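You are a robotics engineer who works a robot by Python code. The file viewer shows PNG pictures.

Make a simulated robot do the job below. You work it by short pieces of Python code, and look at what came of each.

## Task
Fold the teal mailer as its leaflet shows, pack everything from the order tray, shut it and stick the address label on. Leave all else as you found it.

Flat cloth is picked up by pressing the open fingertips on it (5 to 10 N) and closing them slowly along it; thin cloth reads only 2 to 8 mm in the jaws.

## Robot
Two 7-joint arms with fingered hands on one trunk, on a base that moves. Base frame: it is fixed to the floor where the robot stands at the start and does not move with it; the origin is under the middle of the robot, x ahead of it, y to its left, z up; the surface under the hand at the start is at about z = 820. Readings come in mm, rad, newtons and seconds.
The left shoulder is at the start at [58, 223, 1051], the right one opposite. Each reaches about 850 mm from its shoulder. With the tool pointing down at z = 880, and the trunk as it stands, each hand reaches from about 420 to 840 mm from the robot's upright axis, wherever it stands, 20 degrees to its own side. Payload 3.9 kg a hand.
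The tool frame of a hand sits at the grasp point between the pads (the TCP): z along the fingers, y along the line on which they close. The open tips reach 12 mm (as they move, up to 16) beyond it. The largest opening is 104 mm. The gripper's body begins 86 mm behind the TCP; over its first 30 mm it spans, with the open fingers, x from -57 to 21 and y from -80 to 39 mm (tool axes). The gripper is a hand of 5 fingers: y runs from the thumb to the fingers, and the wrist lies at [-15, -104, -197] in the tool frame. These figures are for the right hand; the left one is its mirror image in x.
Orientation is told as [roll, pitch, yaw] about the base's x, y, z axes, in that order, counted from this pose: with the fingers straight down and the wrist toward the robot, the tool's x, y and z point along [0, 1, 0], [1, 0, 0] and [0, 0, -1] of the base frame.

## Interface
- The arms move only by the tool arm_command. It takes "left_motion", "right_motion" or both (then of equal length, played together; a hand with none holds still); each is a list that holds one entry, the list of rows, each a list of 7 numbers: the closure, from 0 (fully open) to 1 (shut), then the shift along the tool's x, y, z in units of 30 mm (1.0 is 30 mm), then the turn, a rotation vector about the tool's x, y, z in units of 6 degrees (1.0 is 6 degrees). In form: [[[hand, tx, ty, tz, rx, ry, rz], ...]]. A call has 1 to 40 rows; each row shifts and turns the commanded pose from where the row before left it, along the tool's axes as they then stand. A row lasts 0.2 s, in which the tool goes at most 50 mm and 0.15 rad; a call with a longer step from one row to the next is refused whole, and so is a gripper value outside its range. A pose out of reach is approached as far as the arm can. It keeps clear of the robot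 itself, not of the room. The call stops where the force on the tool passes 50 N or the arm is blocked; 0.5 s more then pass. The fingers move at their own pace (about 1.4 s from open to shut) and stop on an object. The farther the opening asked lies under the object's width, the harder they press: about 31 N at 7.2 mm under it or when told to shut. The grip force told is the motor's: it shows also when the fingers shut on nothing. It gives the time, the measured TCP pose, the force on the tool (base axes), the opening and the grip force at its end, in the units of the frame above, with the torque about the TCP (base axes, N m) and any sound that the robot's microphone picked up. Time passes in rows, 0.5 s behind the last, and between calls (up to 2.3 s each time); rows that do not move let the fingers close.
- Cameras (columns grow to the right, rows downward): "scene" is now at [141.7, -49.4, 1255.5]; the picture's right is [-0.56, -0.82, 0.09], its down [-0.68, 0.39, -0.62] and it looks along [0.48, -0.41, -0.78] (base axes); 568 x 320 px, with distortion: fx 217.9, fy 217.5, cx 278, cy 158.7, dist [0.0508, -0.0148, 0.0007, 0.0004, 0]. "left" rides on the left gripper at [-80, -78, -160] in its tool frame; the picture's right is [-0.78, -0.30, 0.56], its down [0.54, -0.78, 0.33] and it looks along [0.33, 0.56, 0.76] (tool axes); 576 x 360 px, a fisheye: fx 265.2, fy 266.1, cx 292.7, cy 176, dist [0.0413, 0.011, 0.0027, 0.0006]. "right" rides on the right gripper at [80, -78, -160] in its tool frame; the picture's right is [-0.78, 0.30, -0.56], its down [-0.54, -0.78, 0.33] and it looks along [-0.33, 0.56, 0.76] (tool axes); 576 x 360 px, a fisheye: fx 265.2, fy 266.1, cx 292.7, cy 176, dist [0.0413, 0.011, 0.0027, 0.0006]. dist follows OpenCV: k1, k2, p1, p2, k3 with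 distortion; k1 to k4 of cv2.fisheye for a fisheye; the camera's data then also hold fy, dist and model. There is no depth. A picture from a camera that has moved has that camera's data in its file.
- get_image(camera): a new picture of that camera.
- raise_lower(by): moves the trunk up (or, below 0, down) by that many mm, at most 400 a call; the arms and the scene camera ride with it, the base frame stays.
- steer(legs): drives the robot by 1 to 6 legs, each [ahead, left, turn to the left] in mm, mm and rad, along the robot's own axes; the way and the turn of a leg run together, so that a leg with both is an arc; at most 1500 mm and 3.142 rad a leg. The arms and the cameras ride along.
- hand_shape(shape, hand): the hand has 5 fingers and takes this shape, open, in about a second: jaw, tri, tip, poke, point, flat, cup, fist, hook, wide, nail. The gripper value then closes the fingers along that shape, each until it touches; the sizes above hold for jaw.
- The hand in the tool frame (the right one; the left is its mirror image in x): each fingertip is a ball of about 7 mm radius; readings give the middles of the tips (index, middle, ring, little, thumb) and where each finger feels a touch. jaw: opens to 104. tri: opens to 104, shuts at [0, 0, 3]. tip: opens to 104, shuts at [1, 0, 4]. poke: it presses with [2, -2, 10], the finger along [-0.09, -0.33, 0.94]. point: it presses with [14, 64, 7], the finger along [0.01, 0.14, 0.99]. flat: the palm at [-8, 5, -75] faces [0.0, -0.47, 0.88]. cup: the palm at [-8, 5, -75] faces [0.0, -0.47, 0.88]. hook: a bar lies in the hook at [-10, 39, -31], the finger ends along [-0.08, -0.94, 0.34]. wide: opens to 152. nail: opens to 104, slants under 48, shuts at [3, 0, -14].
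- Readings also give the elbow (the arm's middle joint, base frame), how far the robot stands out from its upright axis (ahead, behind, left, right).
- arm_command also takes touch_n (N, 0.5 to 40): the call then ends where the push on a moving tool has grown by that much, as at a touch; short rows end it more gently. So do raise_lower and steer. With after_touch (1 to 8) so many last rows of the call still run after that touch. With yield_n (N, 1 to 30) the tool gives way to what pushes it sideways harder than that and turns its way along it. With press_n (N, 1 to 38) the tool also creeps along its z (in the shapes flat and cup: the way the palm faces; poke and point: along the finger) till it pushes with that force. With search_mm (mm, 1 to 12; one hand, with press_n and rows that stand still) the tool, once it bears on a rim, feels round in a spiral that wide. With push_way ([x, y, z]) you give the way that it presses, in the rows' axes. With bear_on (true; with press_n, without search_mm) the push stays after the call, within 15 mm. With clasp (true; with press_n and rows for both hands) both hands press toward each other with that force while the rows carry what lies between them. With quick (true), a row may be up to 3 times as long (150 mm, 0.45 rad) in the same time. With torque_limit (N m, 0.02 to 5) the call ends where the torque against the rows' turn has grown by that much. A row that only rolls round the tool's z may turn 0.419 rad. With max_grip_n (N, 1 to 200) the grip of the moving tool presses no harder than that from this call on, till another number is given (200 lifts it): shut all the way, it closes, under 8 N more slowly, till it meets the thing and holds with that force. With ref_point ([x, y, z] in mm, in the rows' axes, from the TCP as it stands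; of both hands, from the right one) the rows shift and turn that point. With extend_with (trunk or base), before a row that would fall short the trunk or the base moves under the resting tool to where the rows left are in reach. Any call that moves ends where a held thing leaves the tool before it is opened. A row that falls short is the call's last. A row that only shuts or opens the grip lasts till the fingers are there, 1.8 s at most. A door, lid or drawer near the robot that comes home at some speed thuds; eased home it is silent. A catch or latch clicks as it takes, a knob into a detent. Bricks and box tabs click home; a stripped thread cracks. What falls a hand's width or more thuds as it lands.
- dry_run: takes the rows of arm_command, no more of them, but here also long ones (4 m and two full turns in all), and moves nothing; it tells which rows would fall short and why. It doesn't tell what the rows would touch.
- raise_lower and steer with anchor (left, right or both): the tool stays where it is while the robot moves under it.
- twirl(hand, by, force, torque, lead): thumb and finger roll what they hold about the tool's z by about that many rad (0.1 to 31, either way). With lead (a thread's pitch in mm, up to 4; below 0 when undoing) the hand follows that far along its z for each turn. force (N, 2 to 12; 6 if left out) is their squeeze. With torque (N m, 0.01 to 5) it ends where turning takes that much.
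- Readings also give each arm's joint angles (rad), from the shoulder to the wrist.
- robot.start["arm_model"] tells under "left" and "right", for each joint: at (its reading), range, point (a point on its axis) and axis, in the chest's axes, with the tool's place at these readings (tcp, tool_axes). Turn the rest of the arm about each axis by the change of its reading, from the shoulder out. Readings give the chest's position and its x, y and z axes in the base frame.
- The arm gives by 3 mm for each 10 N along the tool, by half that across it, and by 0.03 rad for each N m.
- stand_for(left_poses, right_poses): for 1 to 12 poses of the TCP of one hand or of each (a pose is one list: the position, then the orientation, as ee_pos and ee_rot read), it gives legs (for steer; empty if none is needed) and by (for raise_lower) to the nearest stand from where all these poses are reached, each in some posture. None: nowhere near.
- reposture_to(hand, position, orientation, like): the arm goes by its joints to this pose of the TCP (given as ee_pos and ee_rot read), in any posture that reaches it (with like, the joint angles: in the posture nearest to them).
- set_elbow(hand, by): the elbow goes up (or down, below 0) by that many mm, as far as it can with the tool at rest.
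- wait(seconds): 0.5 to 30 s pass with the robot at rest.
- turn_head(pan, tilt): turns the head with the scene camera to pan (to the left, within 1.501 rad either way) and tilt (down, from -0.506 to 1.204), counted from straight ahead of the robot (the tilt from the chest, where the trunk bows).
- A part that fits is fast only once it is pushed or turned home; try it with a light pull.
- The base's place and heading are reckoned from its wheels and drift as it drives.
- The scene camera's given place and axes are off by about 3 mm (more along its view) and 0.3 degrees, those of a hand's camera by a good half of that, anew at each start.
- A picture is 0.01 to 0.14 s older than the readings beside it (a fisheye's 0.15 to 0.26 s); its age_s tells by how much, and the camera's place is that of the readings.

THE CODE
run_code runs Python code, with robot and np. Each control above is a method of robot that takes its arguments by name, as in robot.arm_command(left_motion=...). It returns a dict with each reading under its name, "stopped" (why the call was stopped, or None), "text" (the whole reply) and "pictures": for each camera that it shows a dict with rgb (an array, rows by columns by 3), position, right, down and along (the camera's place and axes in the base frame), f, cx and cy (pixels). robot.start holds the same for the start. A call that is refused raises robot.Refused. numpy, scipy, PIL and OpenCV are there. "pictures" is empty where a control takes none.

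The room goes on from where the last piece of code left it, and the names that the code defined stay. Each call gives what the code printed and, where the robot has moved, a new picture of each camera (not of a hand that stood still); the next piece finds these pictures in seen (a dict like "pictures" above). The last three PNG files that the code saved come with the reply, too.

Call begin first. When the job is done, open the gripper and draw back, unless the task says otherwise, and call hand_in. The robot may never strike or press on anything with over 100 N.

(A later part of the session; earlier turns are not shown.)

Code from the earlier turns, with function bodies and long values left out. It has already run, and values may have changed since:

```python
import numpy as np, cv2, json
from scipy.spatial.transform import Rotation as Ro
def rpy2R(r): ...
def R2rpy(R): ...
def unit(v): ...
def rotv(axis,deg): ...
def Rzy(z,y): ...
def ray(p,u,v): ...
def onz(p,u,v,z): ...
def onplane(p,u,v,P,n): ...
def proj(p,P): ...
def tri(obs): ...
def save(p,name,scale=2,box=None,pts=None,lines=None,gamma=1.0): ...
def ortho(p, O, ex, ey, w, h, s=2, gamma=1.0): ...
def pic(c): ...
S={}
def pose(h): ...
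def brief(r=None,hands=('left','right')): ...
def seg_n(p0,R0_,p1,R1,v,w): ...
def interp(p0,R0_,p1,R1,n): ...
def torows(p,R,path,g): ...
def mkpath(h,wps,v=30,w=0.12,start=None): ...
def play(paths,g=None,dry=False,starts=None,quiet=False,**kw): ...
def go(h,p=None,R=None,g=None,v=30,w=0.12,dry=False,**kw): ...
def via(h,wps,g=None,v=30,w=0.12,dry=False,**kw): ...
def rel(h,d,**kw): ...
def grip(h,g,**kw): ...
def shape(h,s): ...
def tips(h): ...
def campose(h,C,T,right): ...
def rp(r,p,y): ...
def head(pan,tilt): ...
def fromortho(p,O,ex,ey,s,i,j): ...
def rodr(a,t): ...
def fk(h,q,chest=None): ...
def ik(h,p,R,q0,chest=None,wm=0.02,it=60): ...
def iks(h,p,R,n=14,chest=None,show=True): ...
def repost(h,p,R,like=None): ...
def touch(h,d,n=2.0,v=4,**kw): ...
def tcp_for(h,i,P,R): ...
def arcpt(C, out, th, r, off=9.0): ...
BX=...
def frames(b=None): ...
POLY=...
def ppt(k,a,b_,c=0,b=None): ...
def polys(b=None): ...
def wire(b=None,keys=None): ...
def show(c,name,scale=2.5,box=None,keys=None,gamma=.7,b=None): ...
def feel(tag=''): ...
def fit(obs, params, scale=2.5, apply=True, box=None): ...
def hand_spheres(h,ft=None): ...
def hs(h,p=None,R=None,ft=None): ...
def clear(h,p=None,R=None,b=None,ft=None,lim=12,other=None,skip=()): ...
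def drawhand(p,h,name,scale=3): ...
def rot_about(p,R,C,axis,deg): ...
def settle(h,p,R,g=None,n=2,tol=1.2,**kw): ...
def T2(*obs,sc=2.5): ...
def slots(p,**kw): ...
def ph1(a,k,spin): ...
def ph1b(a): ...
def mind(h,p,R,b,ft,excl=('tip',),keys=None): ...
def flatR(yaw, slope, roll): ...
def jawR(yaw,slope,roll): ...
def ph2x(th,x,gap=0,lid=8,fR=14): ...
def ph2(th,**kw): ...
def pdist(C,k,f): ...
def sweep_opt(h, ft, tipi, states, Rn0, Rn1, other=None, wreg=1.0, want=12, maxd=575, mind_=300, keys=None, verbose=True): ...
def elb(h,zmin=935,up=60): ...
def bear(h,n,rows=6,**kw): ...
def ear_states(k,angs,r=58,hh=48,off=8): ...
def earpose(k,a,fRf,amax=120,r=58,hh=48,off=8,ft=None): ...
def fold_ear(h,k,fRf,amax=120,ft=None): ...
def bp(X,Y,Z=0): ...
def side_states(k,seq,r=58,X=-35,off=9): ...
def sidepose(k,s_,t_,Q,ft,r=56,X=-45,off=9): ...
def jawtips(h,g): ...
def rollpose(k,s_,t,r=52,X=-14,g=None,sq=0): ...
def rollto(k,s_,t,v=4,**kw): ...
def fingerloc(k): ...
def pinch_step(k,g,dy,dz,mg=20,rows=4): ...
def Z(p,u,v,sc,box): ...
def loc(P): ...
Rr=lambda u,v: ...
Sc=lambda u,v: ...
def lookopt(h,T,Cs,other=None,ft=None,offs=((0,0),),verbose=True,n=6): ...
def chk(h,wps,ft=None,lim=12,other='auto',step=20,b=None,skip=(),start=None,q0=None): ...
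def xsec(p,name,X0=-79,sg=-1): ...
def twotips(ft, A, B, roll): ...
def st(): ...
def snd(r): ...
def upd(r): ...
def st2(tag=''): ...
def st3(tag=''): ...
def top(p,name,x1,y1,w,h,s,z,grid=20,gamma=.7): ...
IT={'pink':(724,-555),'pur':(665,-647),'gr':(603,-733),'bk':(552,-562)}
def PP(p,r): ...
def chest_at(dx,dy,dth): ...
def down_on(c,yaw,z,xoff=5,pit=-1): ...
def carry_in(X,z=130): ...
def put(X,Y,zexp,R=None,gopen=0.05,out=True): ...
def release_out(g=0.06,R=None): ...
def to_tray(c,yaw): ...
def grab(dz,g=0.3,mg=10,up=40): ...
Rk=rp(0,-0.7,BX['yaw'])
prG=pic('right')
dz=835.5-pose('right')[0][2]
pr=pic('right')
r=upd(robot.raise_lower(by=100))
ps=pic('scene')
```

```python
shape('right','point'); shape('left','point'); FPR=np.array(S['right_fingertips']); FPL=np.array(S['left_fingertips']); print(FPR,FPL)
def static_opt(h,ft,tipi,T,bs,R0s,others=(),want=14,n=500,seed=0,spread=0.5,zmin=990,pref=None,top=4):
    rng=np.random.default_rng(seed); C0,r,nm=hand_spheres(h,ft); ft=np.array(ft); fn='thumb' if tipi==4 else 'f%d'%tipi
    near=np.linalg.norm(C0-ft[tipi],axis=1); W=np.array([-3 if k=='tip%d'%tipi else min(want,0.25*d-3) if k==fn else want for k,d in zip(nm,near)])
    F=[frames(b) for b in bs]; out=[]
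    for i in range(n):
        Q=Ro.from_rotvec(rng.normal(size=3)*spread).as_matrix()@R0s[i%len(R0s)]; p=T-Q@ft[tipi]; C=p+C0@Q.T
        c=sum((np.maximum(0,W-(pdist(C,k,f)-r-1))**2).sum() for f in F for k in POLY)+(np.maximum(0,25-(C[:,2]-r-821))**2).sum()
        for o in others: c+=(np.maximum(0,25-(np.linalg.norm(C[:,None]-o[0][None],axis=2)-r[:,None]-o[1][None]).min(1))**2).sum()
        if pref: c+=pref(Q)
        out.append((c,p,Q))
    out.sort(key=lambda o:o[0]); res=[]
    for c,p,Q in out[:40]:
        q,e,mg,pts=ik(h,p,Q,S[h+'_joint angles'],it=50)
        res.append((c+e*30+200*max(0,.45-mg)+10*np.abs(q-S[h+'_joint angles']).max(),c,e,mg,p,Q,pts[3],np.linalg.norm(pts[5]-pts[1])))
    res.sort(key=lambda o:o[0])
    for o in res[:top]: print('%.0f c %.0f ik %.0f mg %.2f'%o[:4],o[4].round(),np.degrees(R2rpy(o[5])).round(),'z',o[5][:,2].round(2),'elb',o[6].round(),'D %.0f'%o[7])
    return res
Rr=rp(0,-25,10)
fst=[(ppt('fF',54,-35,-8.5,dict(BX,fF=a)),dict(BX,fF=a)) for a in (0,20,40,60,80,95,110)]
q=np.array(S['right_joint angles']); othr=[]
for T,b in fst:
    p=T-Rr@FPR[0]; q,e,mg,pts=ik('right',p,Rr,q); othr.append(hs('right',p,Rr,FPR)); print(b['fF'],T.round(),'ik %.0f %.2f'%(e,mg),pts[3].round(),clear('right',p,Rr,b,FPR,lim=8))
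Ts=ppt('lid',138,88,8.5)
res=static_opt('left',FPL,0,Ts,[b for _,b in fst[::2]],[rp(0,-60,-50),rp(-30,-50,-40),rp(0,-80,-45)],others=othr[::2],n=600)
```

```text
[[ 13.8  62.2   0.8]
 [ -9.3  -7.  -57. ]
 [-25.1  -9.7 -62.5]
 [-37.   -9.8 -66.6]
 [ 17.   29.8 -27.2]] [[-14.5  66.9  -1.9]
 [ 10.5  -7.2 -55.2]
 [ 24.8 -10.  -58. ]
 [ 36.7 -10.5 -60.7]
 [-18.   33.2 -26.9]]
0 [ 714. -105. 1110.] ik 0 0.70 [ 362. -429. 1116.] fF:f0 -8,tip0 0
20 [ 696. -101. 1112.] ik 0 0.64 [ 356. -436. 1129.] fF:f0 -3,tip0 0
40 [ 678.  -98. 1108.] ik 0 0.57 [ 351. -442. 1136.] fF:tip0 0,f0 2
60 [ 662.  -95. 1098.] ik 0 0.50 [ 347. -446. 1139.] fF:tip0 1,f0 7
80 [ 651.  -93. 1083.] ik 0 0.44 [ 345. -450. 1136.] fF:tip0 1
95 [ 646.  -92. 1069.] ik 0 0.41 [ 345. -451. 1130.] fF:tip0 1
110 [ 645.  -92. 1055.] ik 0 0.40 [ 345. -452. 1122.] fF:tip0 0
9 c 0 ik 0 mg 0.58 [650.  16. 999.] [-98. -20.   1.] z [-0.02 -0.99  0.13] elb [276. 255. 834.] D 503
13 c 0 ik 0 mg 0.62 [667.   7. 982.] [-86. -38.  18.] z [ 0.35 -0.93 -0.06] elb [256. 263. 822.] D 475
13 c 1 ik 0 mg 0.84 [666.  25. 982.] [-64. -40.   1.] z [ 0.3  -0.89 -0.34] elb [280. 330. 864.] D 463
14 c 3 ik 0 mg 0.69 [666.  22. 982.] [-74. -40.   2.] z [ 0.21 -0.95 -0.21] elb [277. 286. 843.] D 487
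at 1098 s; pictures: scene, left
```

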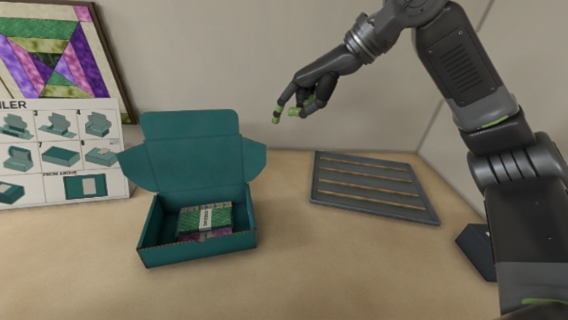

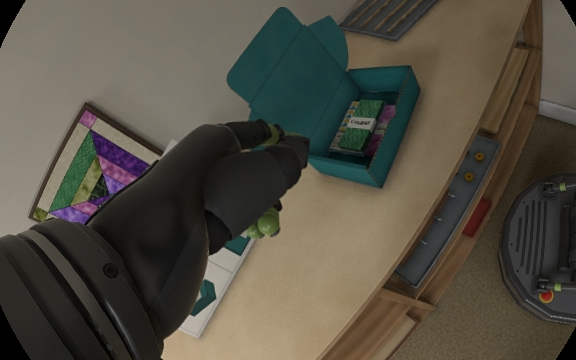

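```python
def pref(Q):
    w=Ts+Q@(np.array([15,-144,-235])-FPL[0]); return 0.05*max(0,1030-w[2])**2
res=static_opt('left',FPL,0,Ts,[b for _,b in fst[::2]],[rp(0,-50,-60),rp(-30,-40,-40),rp(0,-40,-70),rp(-50,0,0)],others=othr[::2],n=1200,pref=pref,top=6)
```

```text
86 c 78 ik 0 mg 0.81 [660.  41. 991.] [-62. -28. -17.] z [-0.03 -0.91 -0.42] elb [316. 323. 895.] D 506
103 c 93 ik 0 mg 0.85 [659.  33. 989.] [-61. -31.  -7.] z [ 0.14 -0.9  -0.41] elb [296. 333. 880.] D 471
105 c 95 ik 0 mg 0.87 [666.  40. 984.] [-48. -38. -13.] z [ 0.23 -0.82 -0.52] elb [299. 340. 887.] D 468
107 c 99 ik 0 mg 0.86 [664.  46. 989.] [-49. -33. -20.] z [ 0.07 -0.83 -0.55] elb [317. 337. 905.] D 493
114 c 107 ik 0 mg 0.84 [658.  42. 994.] [-60. -26. -16.] z [-0.02 -0.89 -0.45] elb [317. 332. 900.] D 498
124 c 114 ik 0 mg 0.85 [675.  47. 981.] [-36. -44. -24.] z [ 0.28 -0.77 -0.58] elb [305. 335. 890.] D 481
at 1098 s; pictures: none, as the robot has not moved
```

```python
Xb,Yb,Zb=frames()['floor'][1:]
Ts=ppt('lid',134,98,8.5)
zz=unit(0.22*Xb-0.96*Yb-0.15*Zb); Qs=Rzy(zz,Xb+0.12*Zb); ps_=Ts-Qs@FPL[0]; print(ps_,np.degrees(R2rpy(Qs)))
for _,b in fst[::2]+[(0,dict(BX,fF=115))]: print(b['fF'],clear('left',ps_,Qs,b,FPL,lim=12,other=othr[-1]))
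iks('left',ps_,Qs)
wl=[(ps_-60*Xb+60*Yb+[0,0,20],Qs),(ps_-12*Xb,Qs)]
chk('left',wl,ft=FPL)
```

```text
[ 645.72960538   30.02567372 1006.67561587] [-81.23688944  -8.77650901   1.41180326]
0 lid:tip0 1,f0 4 | fL:f0 4,tip0 11
40 lid:tip0 1,f0 4 | fL:f0 4,tip0 11
80 lid:tip0 1,f0 4 | fL:f0 4,tip0 11
110 lid:tip0 1,f0 4 | fF:tip4 6,thumb 6 | fL:f0 4,tip0 11
115 lid:tip0 1,f0 4 | fF:tip4 2,thumb 2,f0 11 | fL:f0 4,tip0 11
   [0.78, 0.49, -0.46, 1.66, 1.44, -0.62, 0.76] margin 0.85 elbow [288.0, 347.0, 881.0]
   [1.54, 0.84, -1.67, 1.66, 1.15, 0.17, 1.66] margin 0.85 elbow [322.0, 431.0, 1065.0]
   [1.58, 0.84, -1.73, 1.66, -1.91, -0.2, -1.54] margin 0.84 elbow [323.0, 430.0, 1073.0]
   [0.88, 0.62, -0.66, 1.66, -1.59, 0.46, -2.36] margin 0.64 elbow [292.0, 380.0, 912.0]
   [1.37, 0.84, -1.43, 1.66, 0.29, 0.08, 2.42] margin 0.58 elbow [314.0, 430.0, 1030.0]
   [0.69, 0.19, -0.11, 1.66, -1.91, 0.95, -2.5] margin 0.50 elbow [284.0, 259.0, 840.0]
   [-1.11, 2.49, 0.73, 1.66, -1.45, -0.6, -1.66] margin 0.04 elbow [347.0, 390.0, 1177.0]
   [-1.12, 2.48, 0.75, 1.66, 1.68, 0.59, 1.48] margin 0.03 elbow [347.0, 391.0, 1174.0]
n 16 ik worst 0.0 margin 0.49 elbow zmin 892 end elbow [281. 369. 892.]
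at 1098 s; pictures: none, as the robot has not moved
```

```python
head(-0.15,0.3)
via('left',wl,v=20,w=.1,quiet=True); elb('left',zmin=1000,up=100); settle('left',*wl[-1]); print(S['left_elbow'])
T0=ppt('fF',54,-35,-30); wr=[(T0-Rr@FPR[0]+[-80,-40,55],Rr),(T0-Rr@FPR[0]+[0,0,55],Rr),(T0-Rr@FPR[0],Rr)]
chk('right',wr,ft=FPR)
via('right',wr[:2],v=22,w=.1,quiet=True); settle('right',*wr[1]); feel()
ps=show('scene','a.png',2.5,keys=['lid','fF','fL','fR','F']); pl=show('left','b.png',2.5,keys=['lid','fF','fL','fR','F']); pr=show('right','c.png',2.5,keys=['lid','fF','fL','fR','F'])
```

```text
elbow raised [292.6, 422.7, 975.0]
[290.1, 421.7, 972.4]
   13 [ 682. -132. 1100.] ik 0 fF:tip4 9,f1 9,f2 11
   14 [ 682. -132. 1081.] ik 0 fF:f2 1,f1 1,tip4 2,f3 6
n 15 ik worst 0.0 margin 0.45 elbow zmin 1135 end elbow [ 362. -430. 1135.]
 L [0.16, -0.19, -0.05] [] R [-0.26, 0.51, -0.01] []
at 1111 s; pictures: scene, right, left, a.png, b.png, c.png
```

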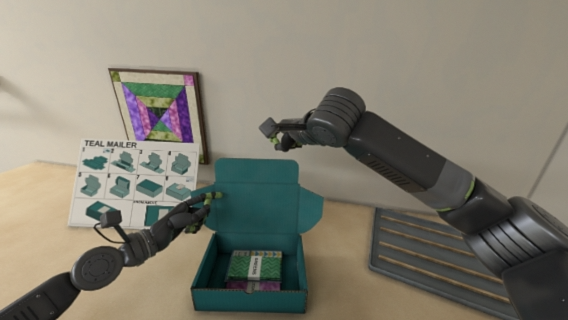

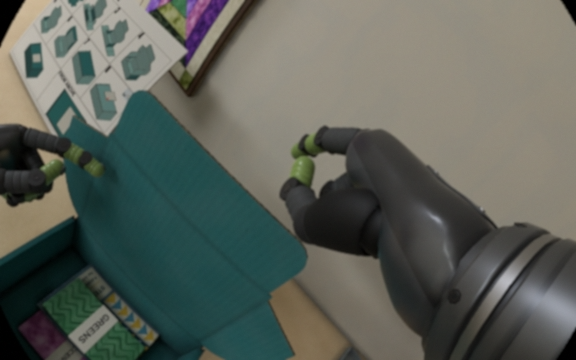

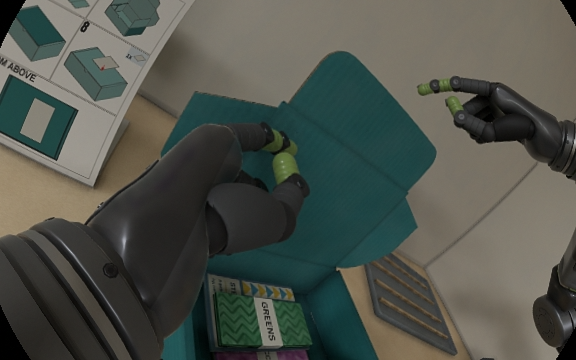

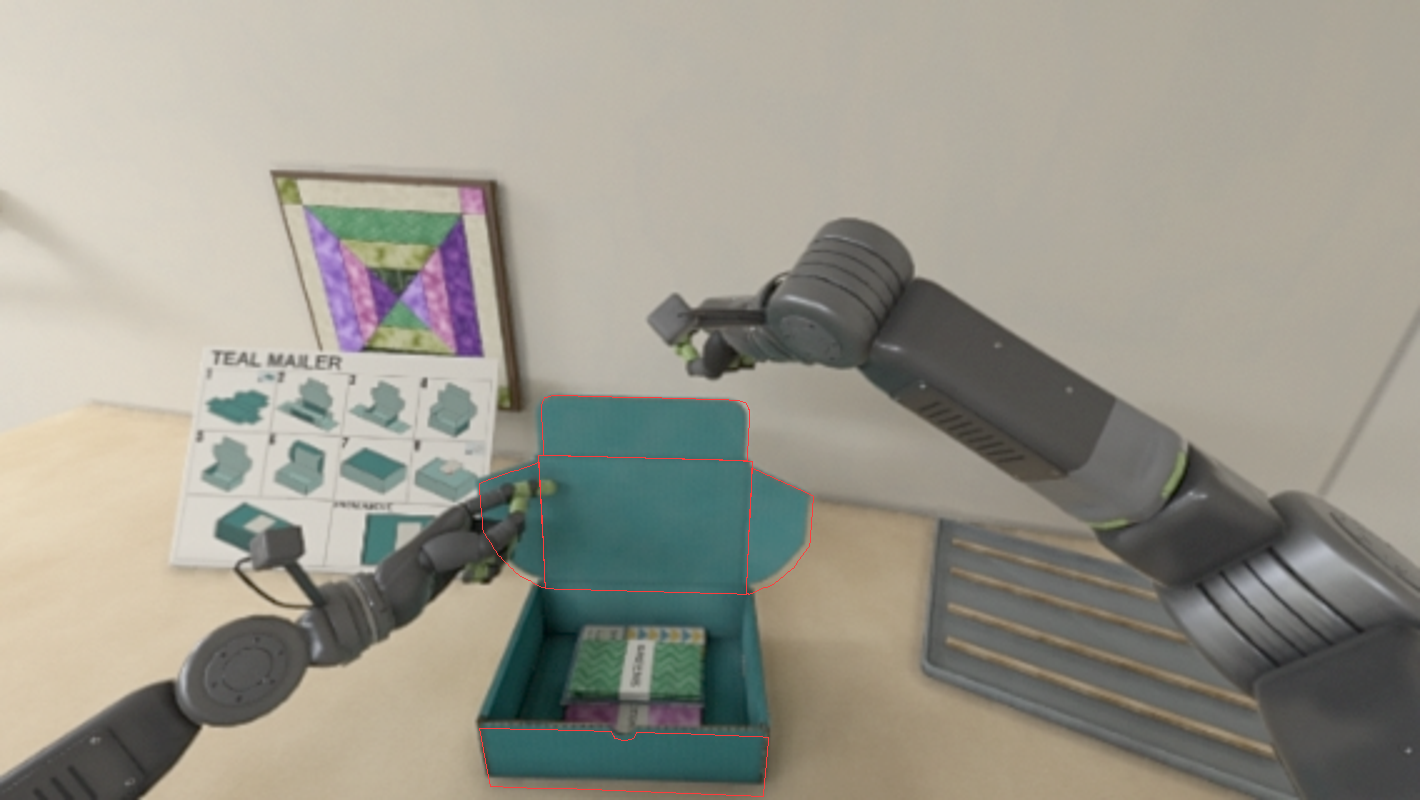

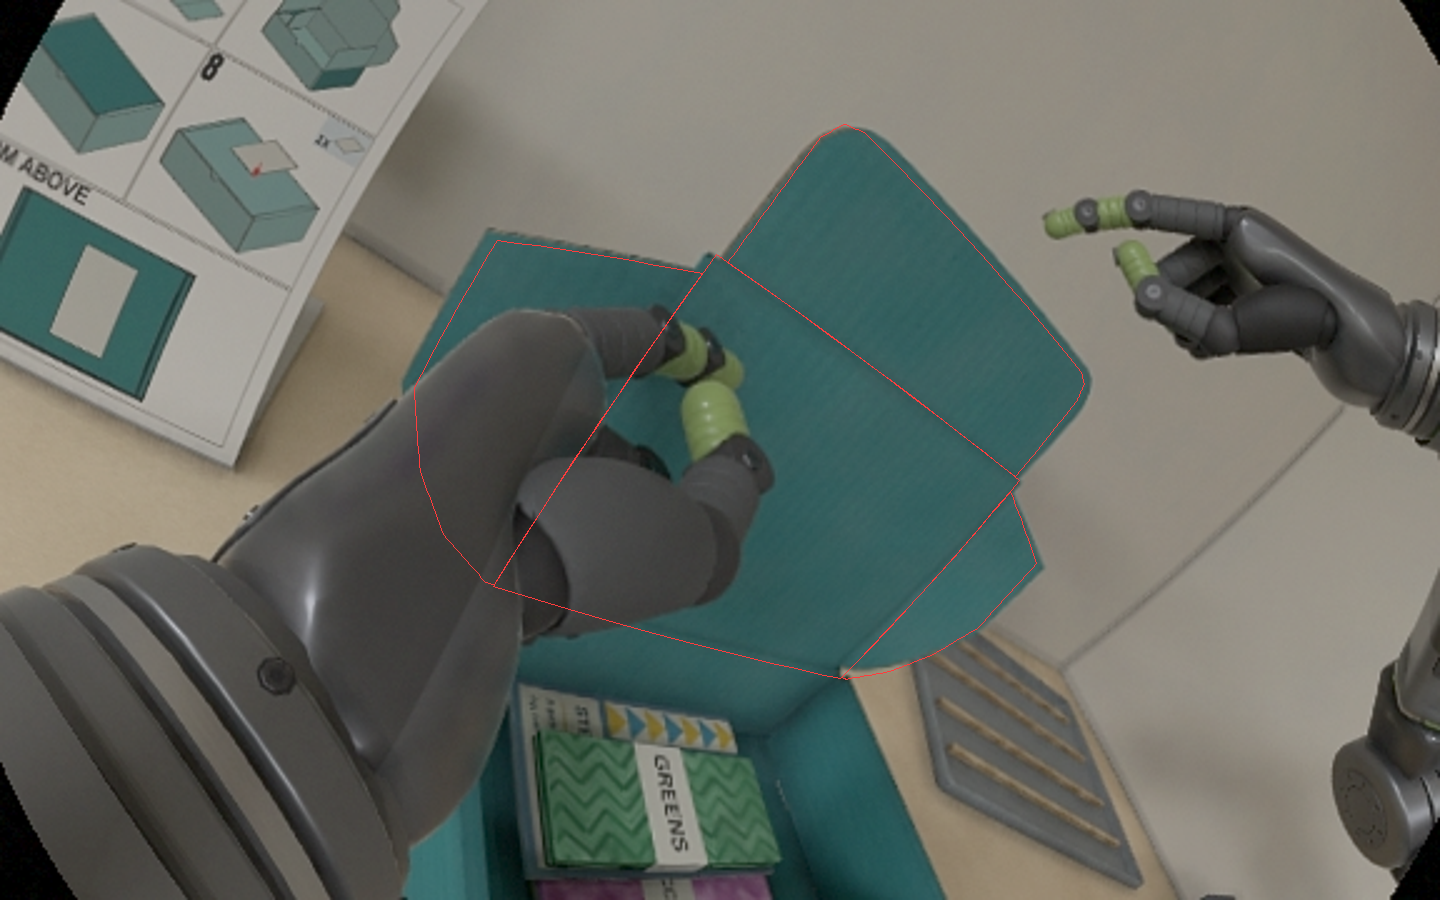

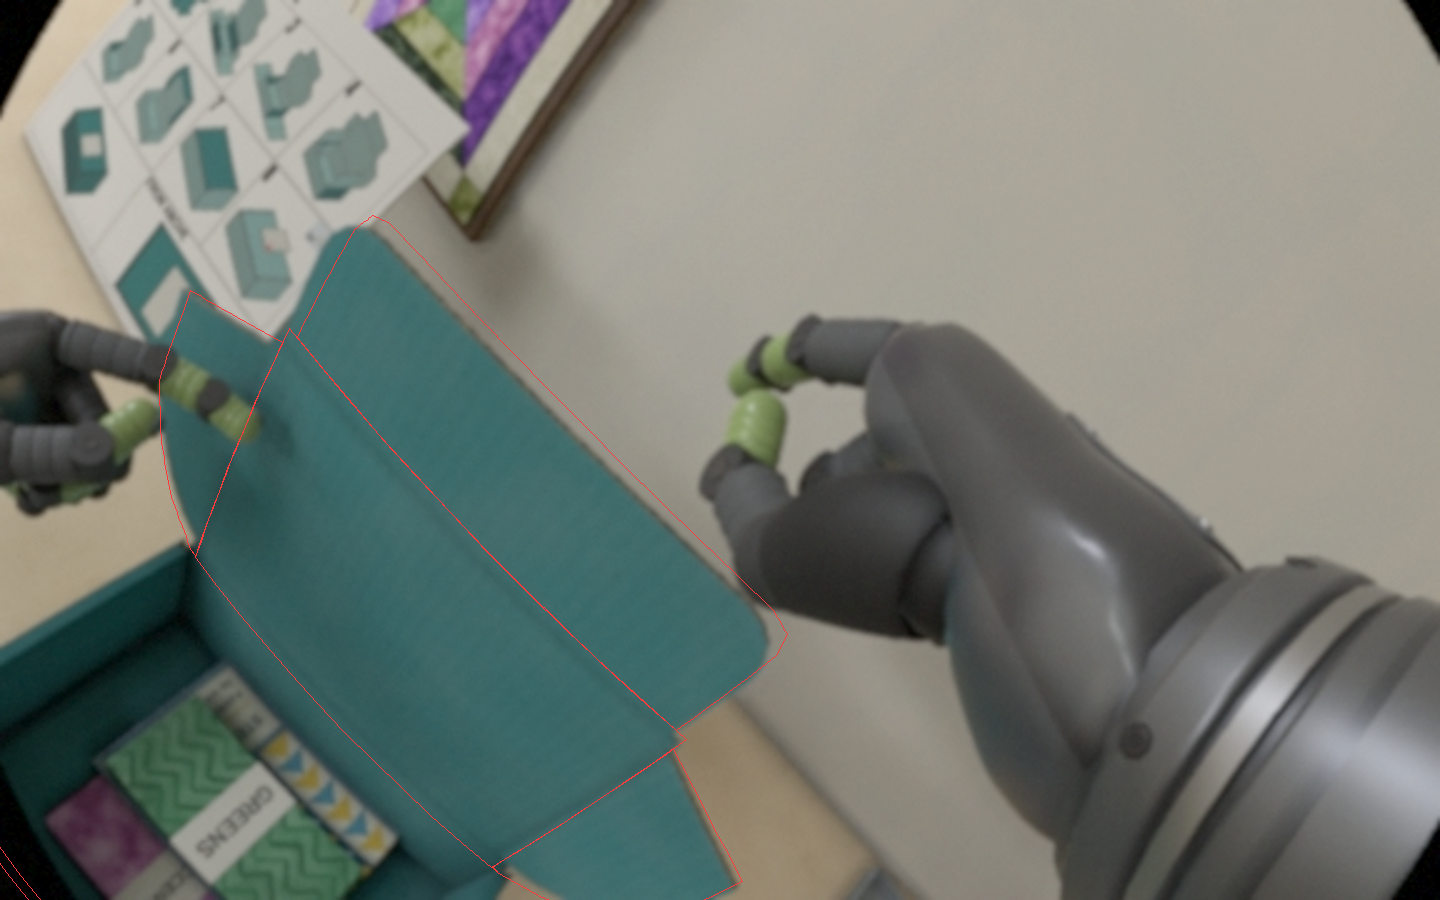

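```python
BX['lid']=-6
Rr=rp(0,-20,10)
def ffpose(a,lid=-3.2,r=54,off=-8.5): return ppt('fF',r,-35,off,dict(BX,fF=a,lid=lid))-Rr@FPR[0]
p=ffpose(0,-6,56,-20)
via('right',[(p+[0,0,35],Rr),(p,Rr)],v=8,quiet=True); feel()
for a in (10,30,55,80):
    go('right',ffpose(a),Rr,v=5,quiet=True); feel(str(a))
pl=show('left','b.png',2.5,keys=['lid','fF','F'],b=dict(BX,fF=80,lid=-3.2)); pr=show('right','c.png',2.5,keys=['lid','fF','F'],b=dict(BX,fF=80,lid=-3.2))
```

```text
L [-0.04, 0.01, 0.11] [] R [0.05, -0.04, -0.07] []
10 L [-0.81, -0.04, 0.28] [0] R [0.53, -0.14, 0.45] [0]
30 L [-1.13, -0.15, 0.11] [0] R [0.81, -0.56, 1.57] [0]
55 L [-1.42, 0.32, -0.38] [0] R [0.44, -0.88, 4.48] [0, 2]
80 L [-1.94, 1.11, 0.06] [0] R [-0.19, 1.28, 9.49] [0, 1, 2]
at 1122 s; pictures: scene, right, b.png, c.png
```

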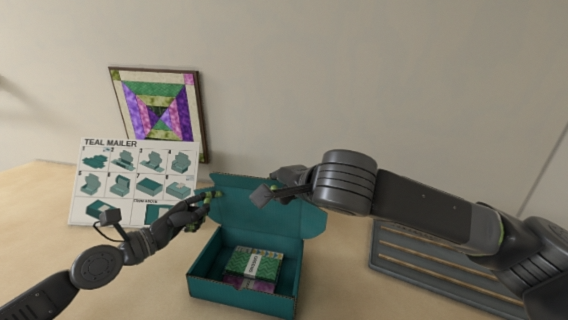

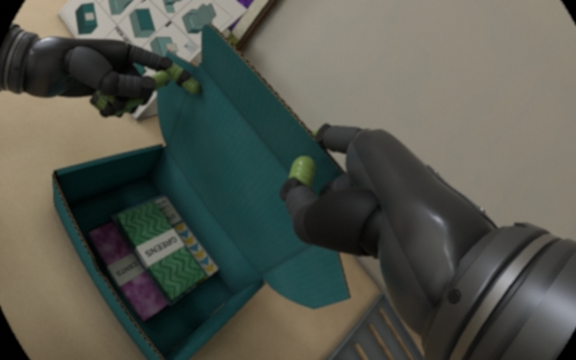

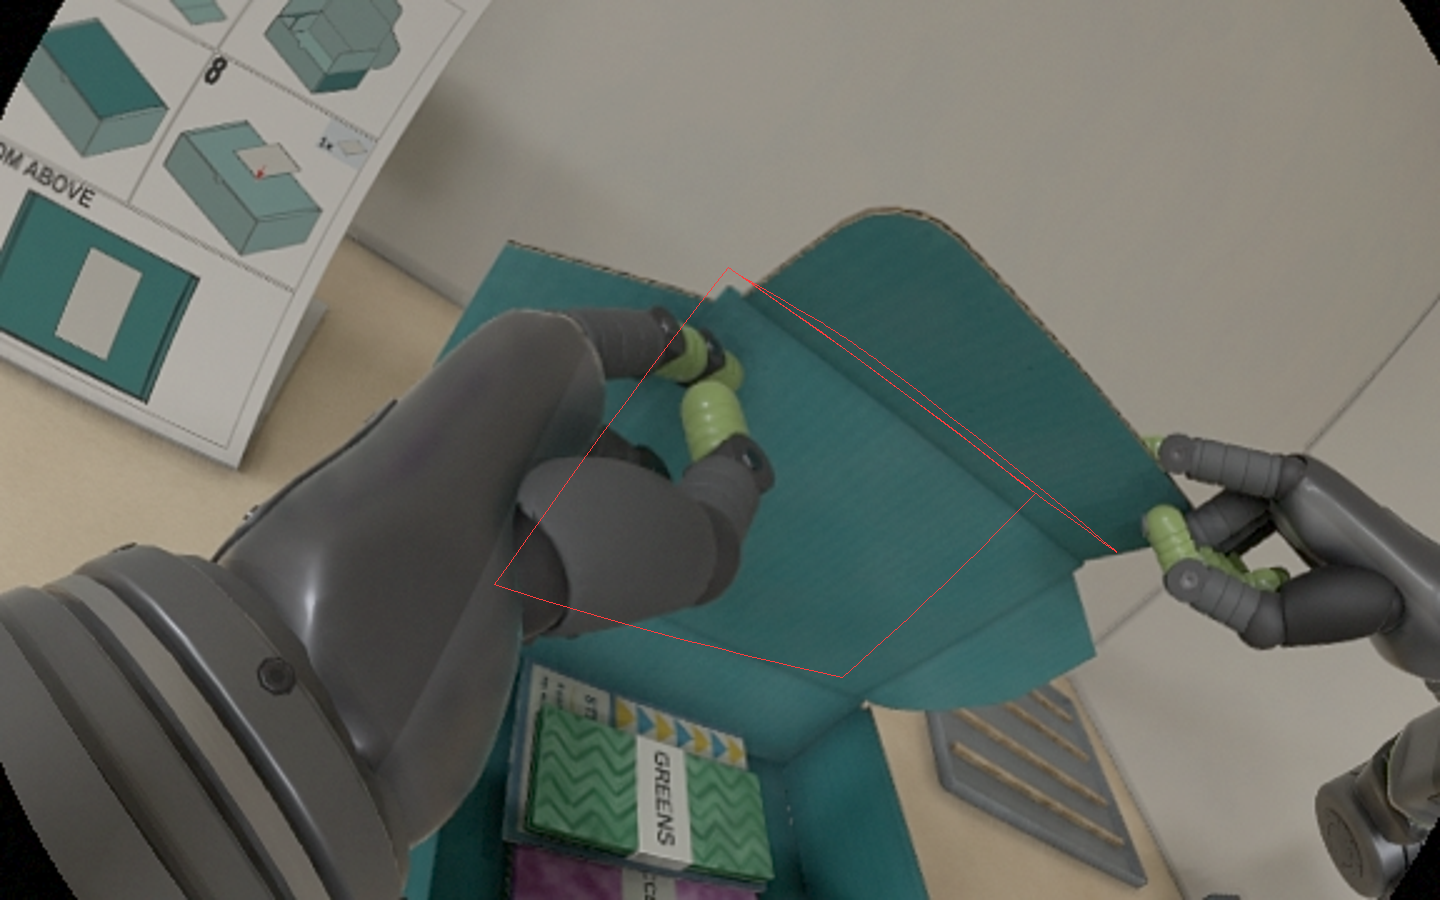

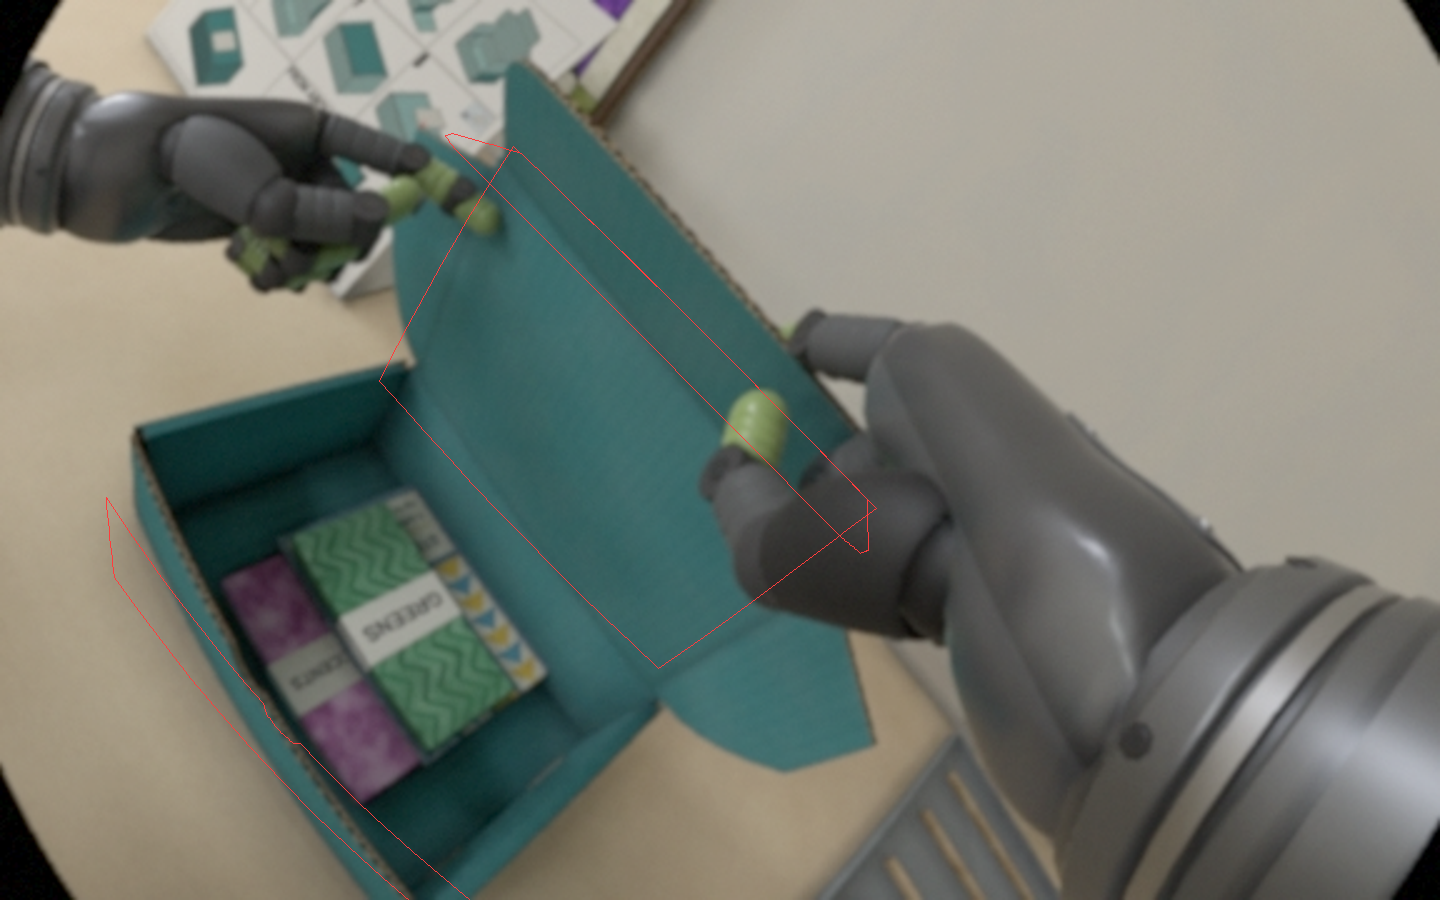

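```python
import inspect
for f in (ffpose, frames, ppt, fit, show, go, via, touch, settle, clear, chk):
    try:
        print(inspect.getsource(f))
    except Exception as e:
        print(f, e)
print(BX); print(POLY)
print(pose('left'), pose('right'))
for c in ('scene','left','right'):
    p=pic(c); save(p,c+'_now',2 if c!='scene' else 2)
```

```text
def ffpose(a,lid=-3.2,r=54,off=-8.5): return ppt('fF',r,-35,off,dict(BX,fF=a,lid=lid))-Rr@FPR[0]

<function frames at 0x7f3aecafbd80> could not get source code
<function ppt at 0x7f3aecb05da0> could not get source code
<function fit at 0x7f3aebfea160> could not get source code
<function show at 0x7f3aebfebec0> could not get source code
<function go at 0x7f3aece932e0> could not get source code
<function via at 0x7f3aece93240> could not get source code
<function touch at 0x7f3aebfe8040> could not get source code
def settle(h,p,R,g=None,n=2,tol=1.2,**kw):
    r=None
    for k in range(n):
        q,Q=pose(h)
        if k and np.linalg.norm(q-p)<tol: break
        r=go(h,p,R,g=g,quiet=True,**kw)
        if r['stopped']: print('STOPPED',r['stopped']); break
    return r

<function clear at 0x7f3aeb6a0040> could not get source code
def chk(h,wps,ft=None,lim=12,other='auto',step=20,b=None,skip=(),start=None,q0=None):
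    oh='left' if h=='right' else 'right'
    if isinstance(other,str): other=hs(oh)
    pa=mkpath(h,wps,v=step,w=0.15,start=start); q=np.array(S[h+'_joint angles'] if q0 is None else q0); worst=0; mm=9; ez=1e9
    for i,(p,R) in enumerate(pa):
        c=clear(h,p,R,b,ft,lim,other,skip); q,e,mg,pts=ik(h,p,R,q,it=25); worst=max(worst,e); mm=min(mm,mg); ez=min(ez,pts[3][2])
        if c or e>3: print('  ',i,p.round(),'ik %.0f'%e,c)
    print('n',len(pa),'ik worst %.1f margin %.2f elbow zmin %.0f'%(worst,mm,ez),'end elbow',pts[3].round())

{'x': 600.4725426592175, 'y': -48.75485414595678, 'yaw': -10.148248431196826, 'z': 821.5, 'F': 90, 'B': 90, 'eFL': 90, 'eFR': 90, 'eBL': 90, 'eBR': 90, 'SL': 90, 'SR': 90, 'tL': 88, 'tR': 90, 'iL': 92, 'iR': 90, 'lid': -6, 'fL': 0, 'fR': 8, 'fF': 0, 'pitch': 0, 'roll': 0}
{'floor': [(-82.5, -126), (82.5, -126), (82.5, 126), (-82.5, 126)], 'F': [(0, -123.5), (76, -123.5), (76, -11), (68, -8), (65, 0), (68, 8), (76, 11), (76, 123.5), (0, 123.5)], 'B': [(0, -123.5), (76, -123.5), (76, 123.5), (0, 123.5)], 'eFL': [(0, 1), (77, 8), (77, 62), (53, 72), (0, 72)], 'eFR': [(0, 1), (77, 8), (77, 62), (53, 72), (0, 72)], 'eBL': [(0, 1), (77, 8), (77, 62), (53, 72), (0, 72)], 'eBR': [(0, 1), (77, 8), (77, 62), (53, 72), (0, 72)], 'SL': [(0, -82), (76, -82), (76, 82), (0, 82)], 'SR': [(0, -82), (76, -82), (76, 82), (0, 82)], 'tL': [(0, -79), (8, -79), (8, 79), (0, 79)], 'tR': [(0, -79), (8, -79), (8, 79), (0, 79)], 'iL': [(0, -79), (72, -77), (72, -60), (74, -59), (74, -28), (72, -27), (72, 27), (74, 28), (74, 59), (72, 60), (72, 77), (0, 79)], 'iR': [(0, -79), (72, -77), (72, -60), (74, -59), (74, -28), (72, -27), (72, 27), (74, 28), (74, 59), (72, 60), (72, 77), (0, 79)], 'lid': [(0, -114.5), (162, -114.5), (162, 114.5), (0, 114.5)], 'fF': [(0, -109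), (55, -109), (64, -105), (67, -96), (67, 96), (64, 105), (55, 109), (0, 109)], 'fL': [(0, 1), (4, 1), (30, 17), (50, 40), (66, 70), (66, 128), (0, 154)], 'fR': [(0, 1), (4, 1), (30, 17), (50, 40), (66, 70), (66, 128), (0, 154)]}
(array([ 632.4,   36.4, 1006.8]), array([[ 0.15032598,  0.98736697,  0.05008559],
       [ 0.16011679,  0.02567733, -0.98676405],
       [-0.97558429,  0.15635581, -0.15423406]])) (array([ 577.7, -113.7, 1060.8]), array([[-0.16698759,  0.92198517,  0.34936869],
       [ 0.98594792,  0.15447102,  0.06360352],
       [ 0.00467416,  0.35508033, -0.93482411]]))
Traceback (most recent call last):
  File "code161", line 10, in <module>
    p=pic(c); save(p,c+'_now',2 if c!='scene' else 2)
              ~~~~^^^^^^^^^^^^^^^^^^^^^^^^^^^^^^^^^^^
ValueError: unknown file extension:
at 1122 s; pictures: none, as the robot has not moved
```

```python
PN={}
for c in ('scene','left','right'):
    PN[c]=pic(c); save(PN[c],c+'_now.png',2)
```

```text
at 1122 s; pictures: scene_now.png, left_now.png, right_now.png
```

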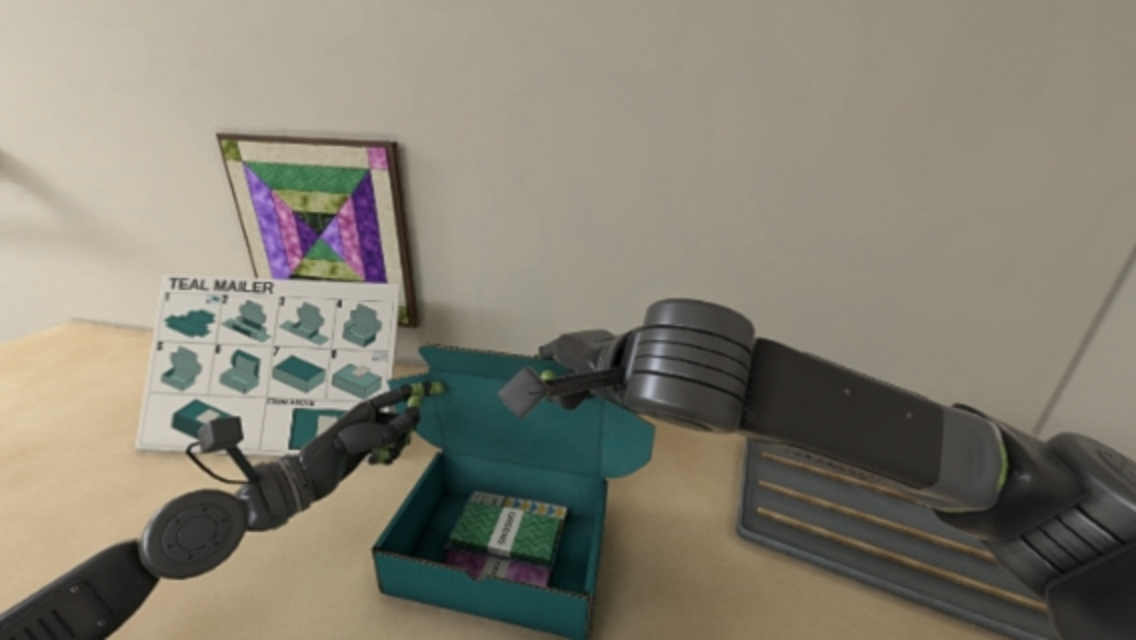

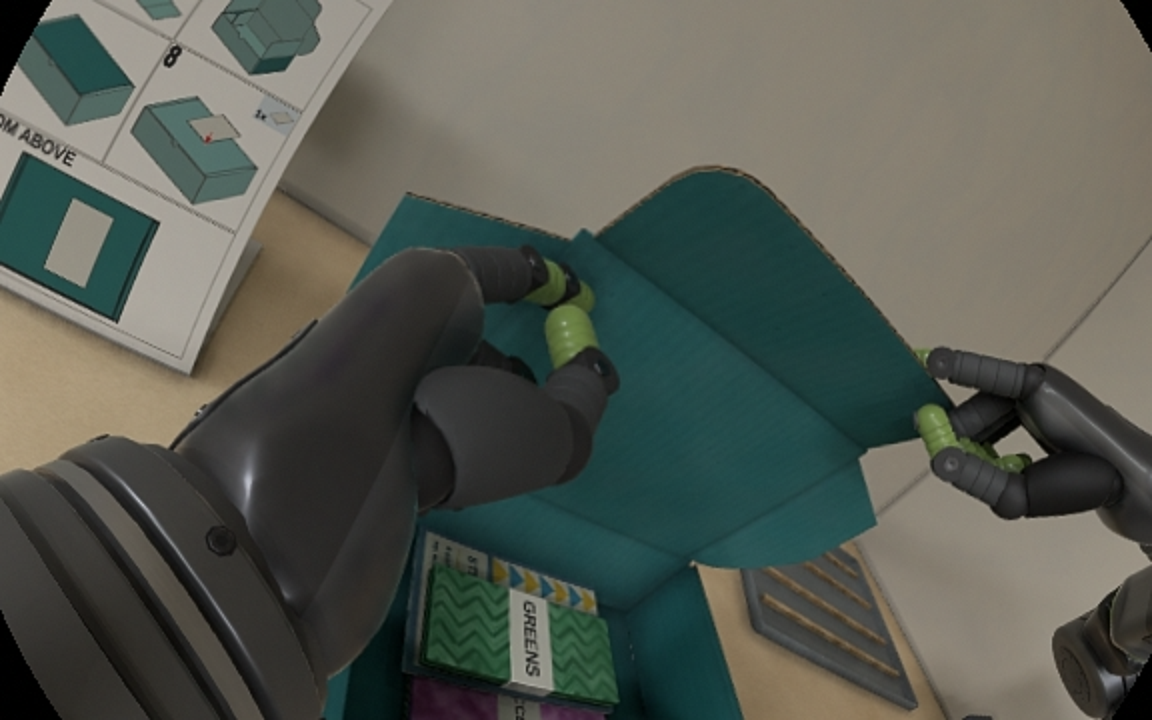

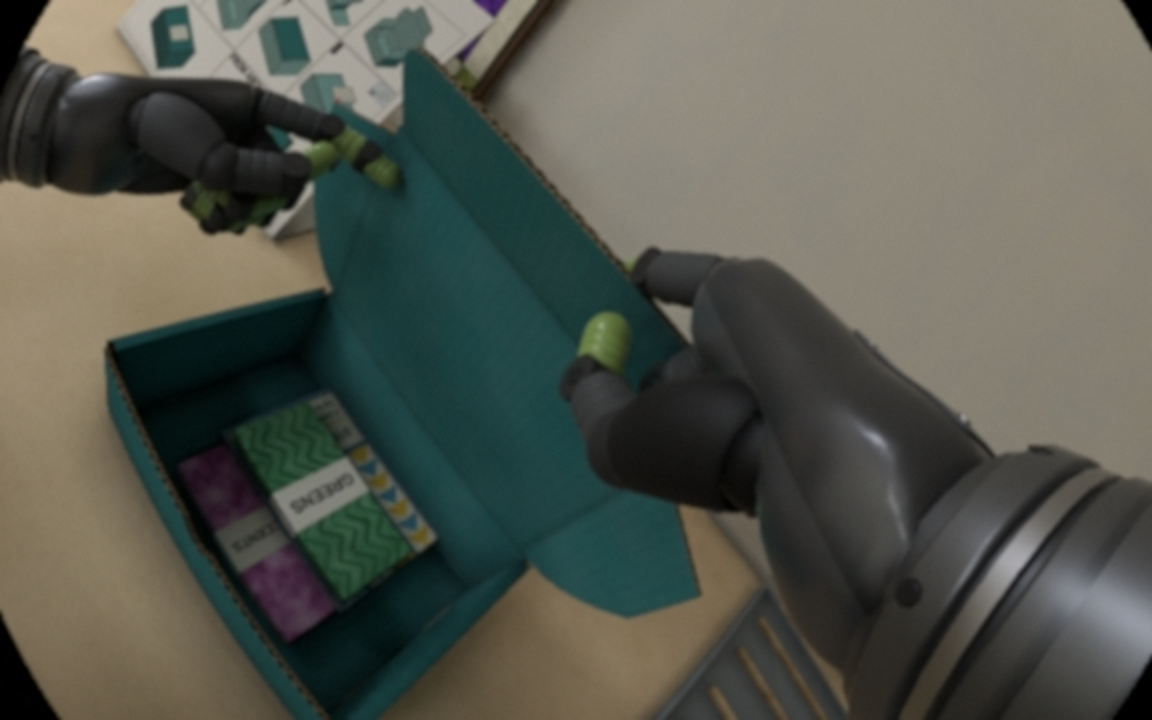

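```python
print(ppt('F',76,123.5),ppt('B',76,123.5),ppt('lid',162,114.5),ppt('fL',66,128),ppt('fR',66,128), ppt('fF',67,96))
obs=[(PN['right'],'F',(76,123.5),[(110,347)]),(PN['right'],'lid',(162,114.5),[(399,135)]),(PN['right'],'lid',(0,-114.5),[(527,560)]),(PN['right'],'lid',(0,114.5),[(330,292)]),
(PN['right'],'fR',(66,128),[(699,595)]),(PN['right'],'fR',(66,70),[(629,617)]),
(PN['right'],'F',((76,-123.5),(76,-11)),[(300,672),(250,595)]),
(PN['right'],'fF',((67,-96),(67,96)),[(480,115),(560,200),(620,268)]),
(PN['left'],'lid',(162,114.5),[(582,231)]),(PN['left'],'lid',(162,-114.5),[(866,454)]),(PN['left'],'lid',(0,-114.5),[(693,562)]),(PN['left'],'fL',(66,128),[(408,194)]),(PN['left'],'fR',(66,128),[(877,521)]),
(PN['left'],'fF',((67,-96),(67,96)),[(800,215),(860,285),(900,335)])]
fit(obs,['x','y','yaw','lid','fF','fL','fR'],scale=2)
show(PN['right'],'r.png',2); show(PN['left'],'l.png',2)
print(tips('right'))
```

```text
[541.02341226  87.34915349 897.5       ] [703.44201294  58.27686167 897.5       ] [ 718.52493891   46.43403568 1058.61254705] [ 726.65548916  112.02766982 1024.79880261] [ 654.16982175 -241.08271626 1025.75894093] [ 722.15915814   26.98949504 1125.24551404]
{'x': 608.7, 'y': -39.9, 'yaw': -20.7, 'lid': 10.6, 'fF': 22.1, 'fL': -5.3, 'fR': 10.1} res px [0.7, -1.1, -1.2, -6.2, -3.3, -3.7, 2.2, 3.9, 0.7, 1.5, 1.5, 0.6, 0.6, 2.6, -1.9, -0.9, -0.7, 3.4, 1.0, 1.3, -0.3, -4.8, -1.4, 0.8, 0.7, -2.2, 0.8, 3.4, 2.0, 1.2]
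[[ 636.36402191  -89.38131986 1086.30439824]
 [ 551.74085433 -127.77228023 1112.07771139]
 [ 551.14207911 -143.61328381 1116.0177715 ]
 [ 551.57513112 -155.92988307 1119.40655426]
 [ 592.83354065  -94.06566461 1096.88807035]]
at 1122 s; pictures: r.png, l.png
```

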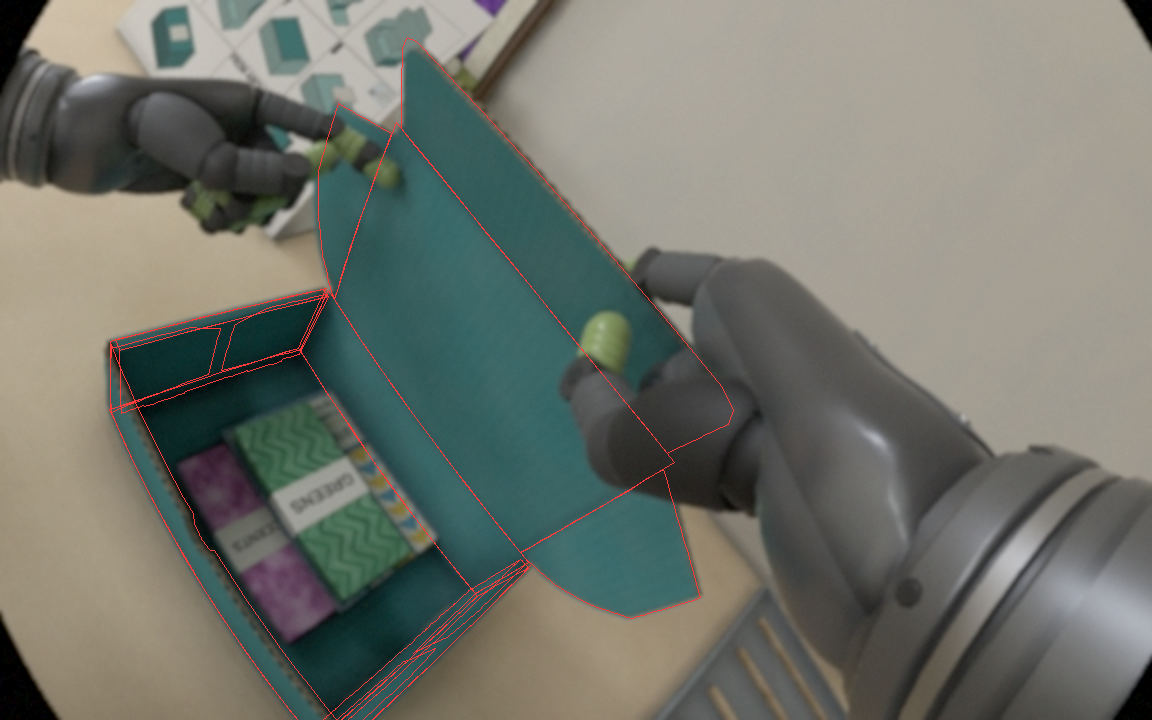

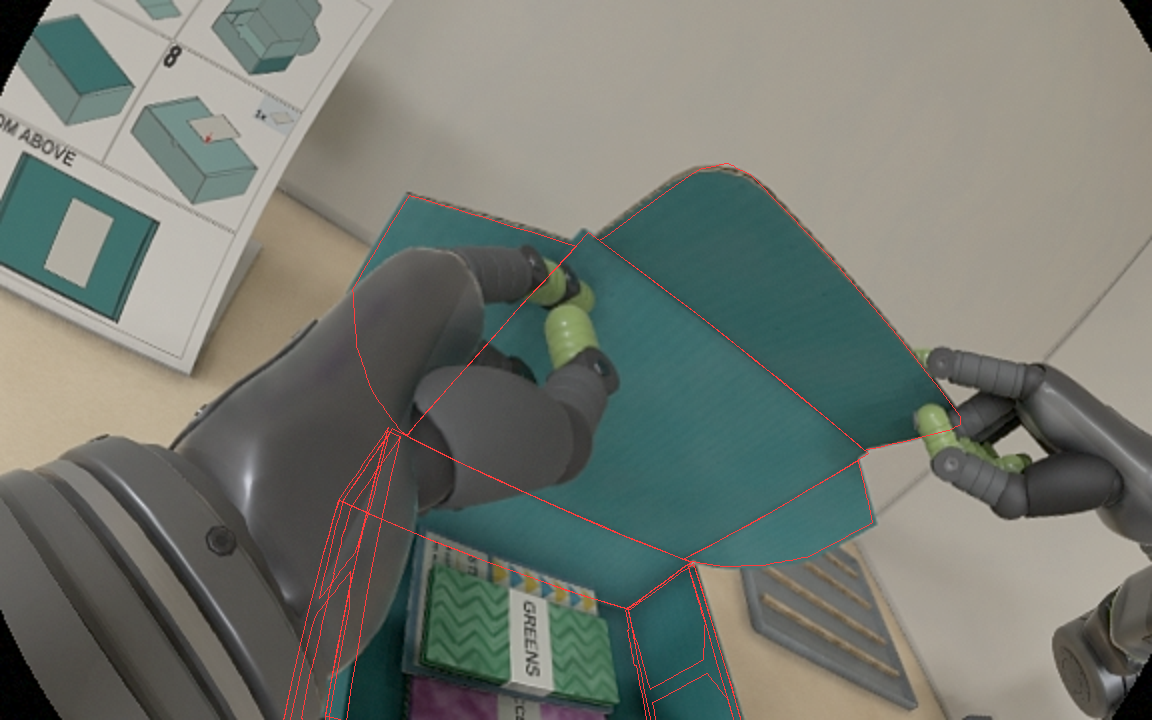

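```python
feel('before')
p,R=pose('right')
r=go('right',p+np.array([4,-1,22]),R,v=6)
feel('after')
print(tips('right')[0], tips('left')[0])
```

```text
before L [-2.07, 0.54, 0.18] [0] R [0.73, 1.84, 9.65] [0, 1, 2]
  | left_touch: [[-10.1, 67.5, 5.4], -, -, -, -]
  | right_touch: [[15.0, 48.6, -31.4], [-13.8, 30.9, -37.1], [-29.8, 24.2, -34.7], -, -]
  | right joints allow a turn about the tool's z of: [2.094, -3.665]
right [584.2, -117.3, 1076.6] rpy [0.3, -19.7, 8.7] F [4.5, 0.6, -1.1] w 95.9 g 0.1
after L [-4.87, 1.28, 0.7] [0] R [3.91, -1.1, -0.78] [0, 1, 2]
[ 638.60828137  -96.17093769 1096.38654411] [ 692.32868501   34.24538415 1030.17791753]
at 1124 s; pictures: scene, right, left
```

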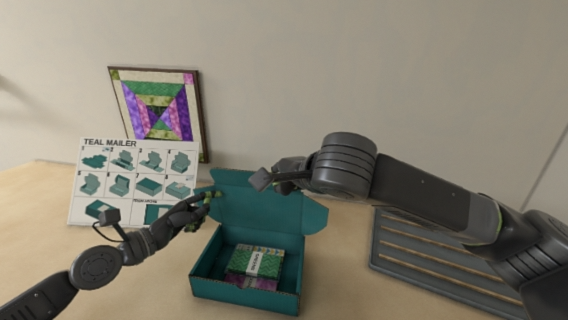

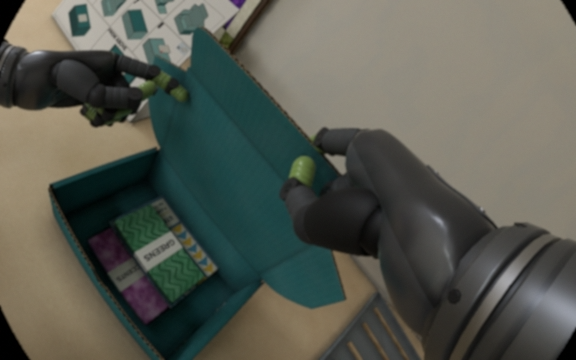

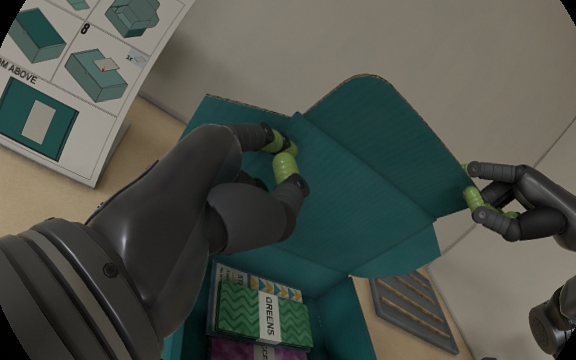

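```python
print(S['right_touch'], S['left_touch'])
save(seen['left'],'l.png',4,box=(380,120,576,280),gamma=0.6)
save(seen['right'],'r.png',4,box=(240,90,420,240),gamma=0.6)
```

```text
[[14.9, 48.6, -31.2], [-13.7, 32.9, -36.8], [-31.0, 25.2, -34.6], None, None] [[-10.7, 67.5, 6.0], None, None, None, None]
at 1124 s; pictures: l.png, r.png
```

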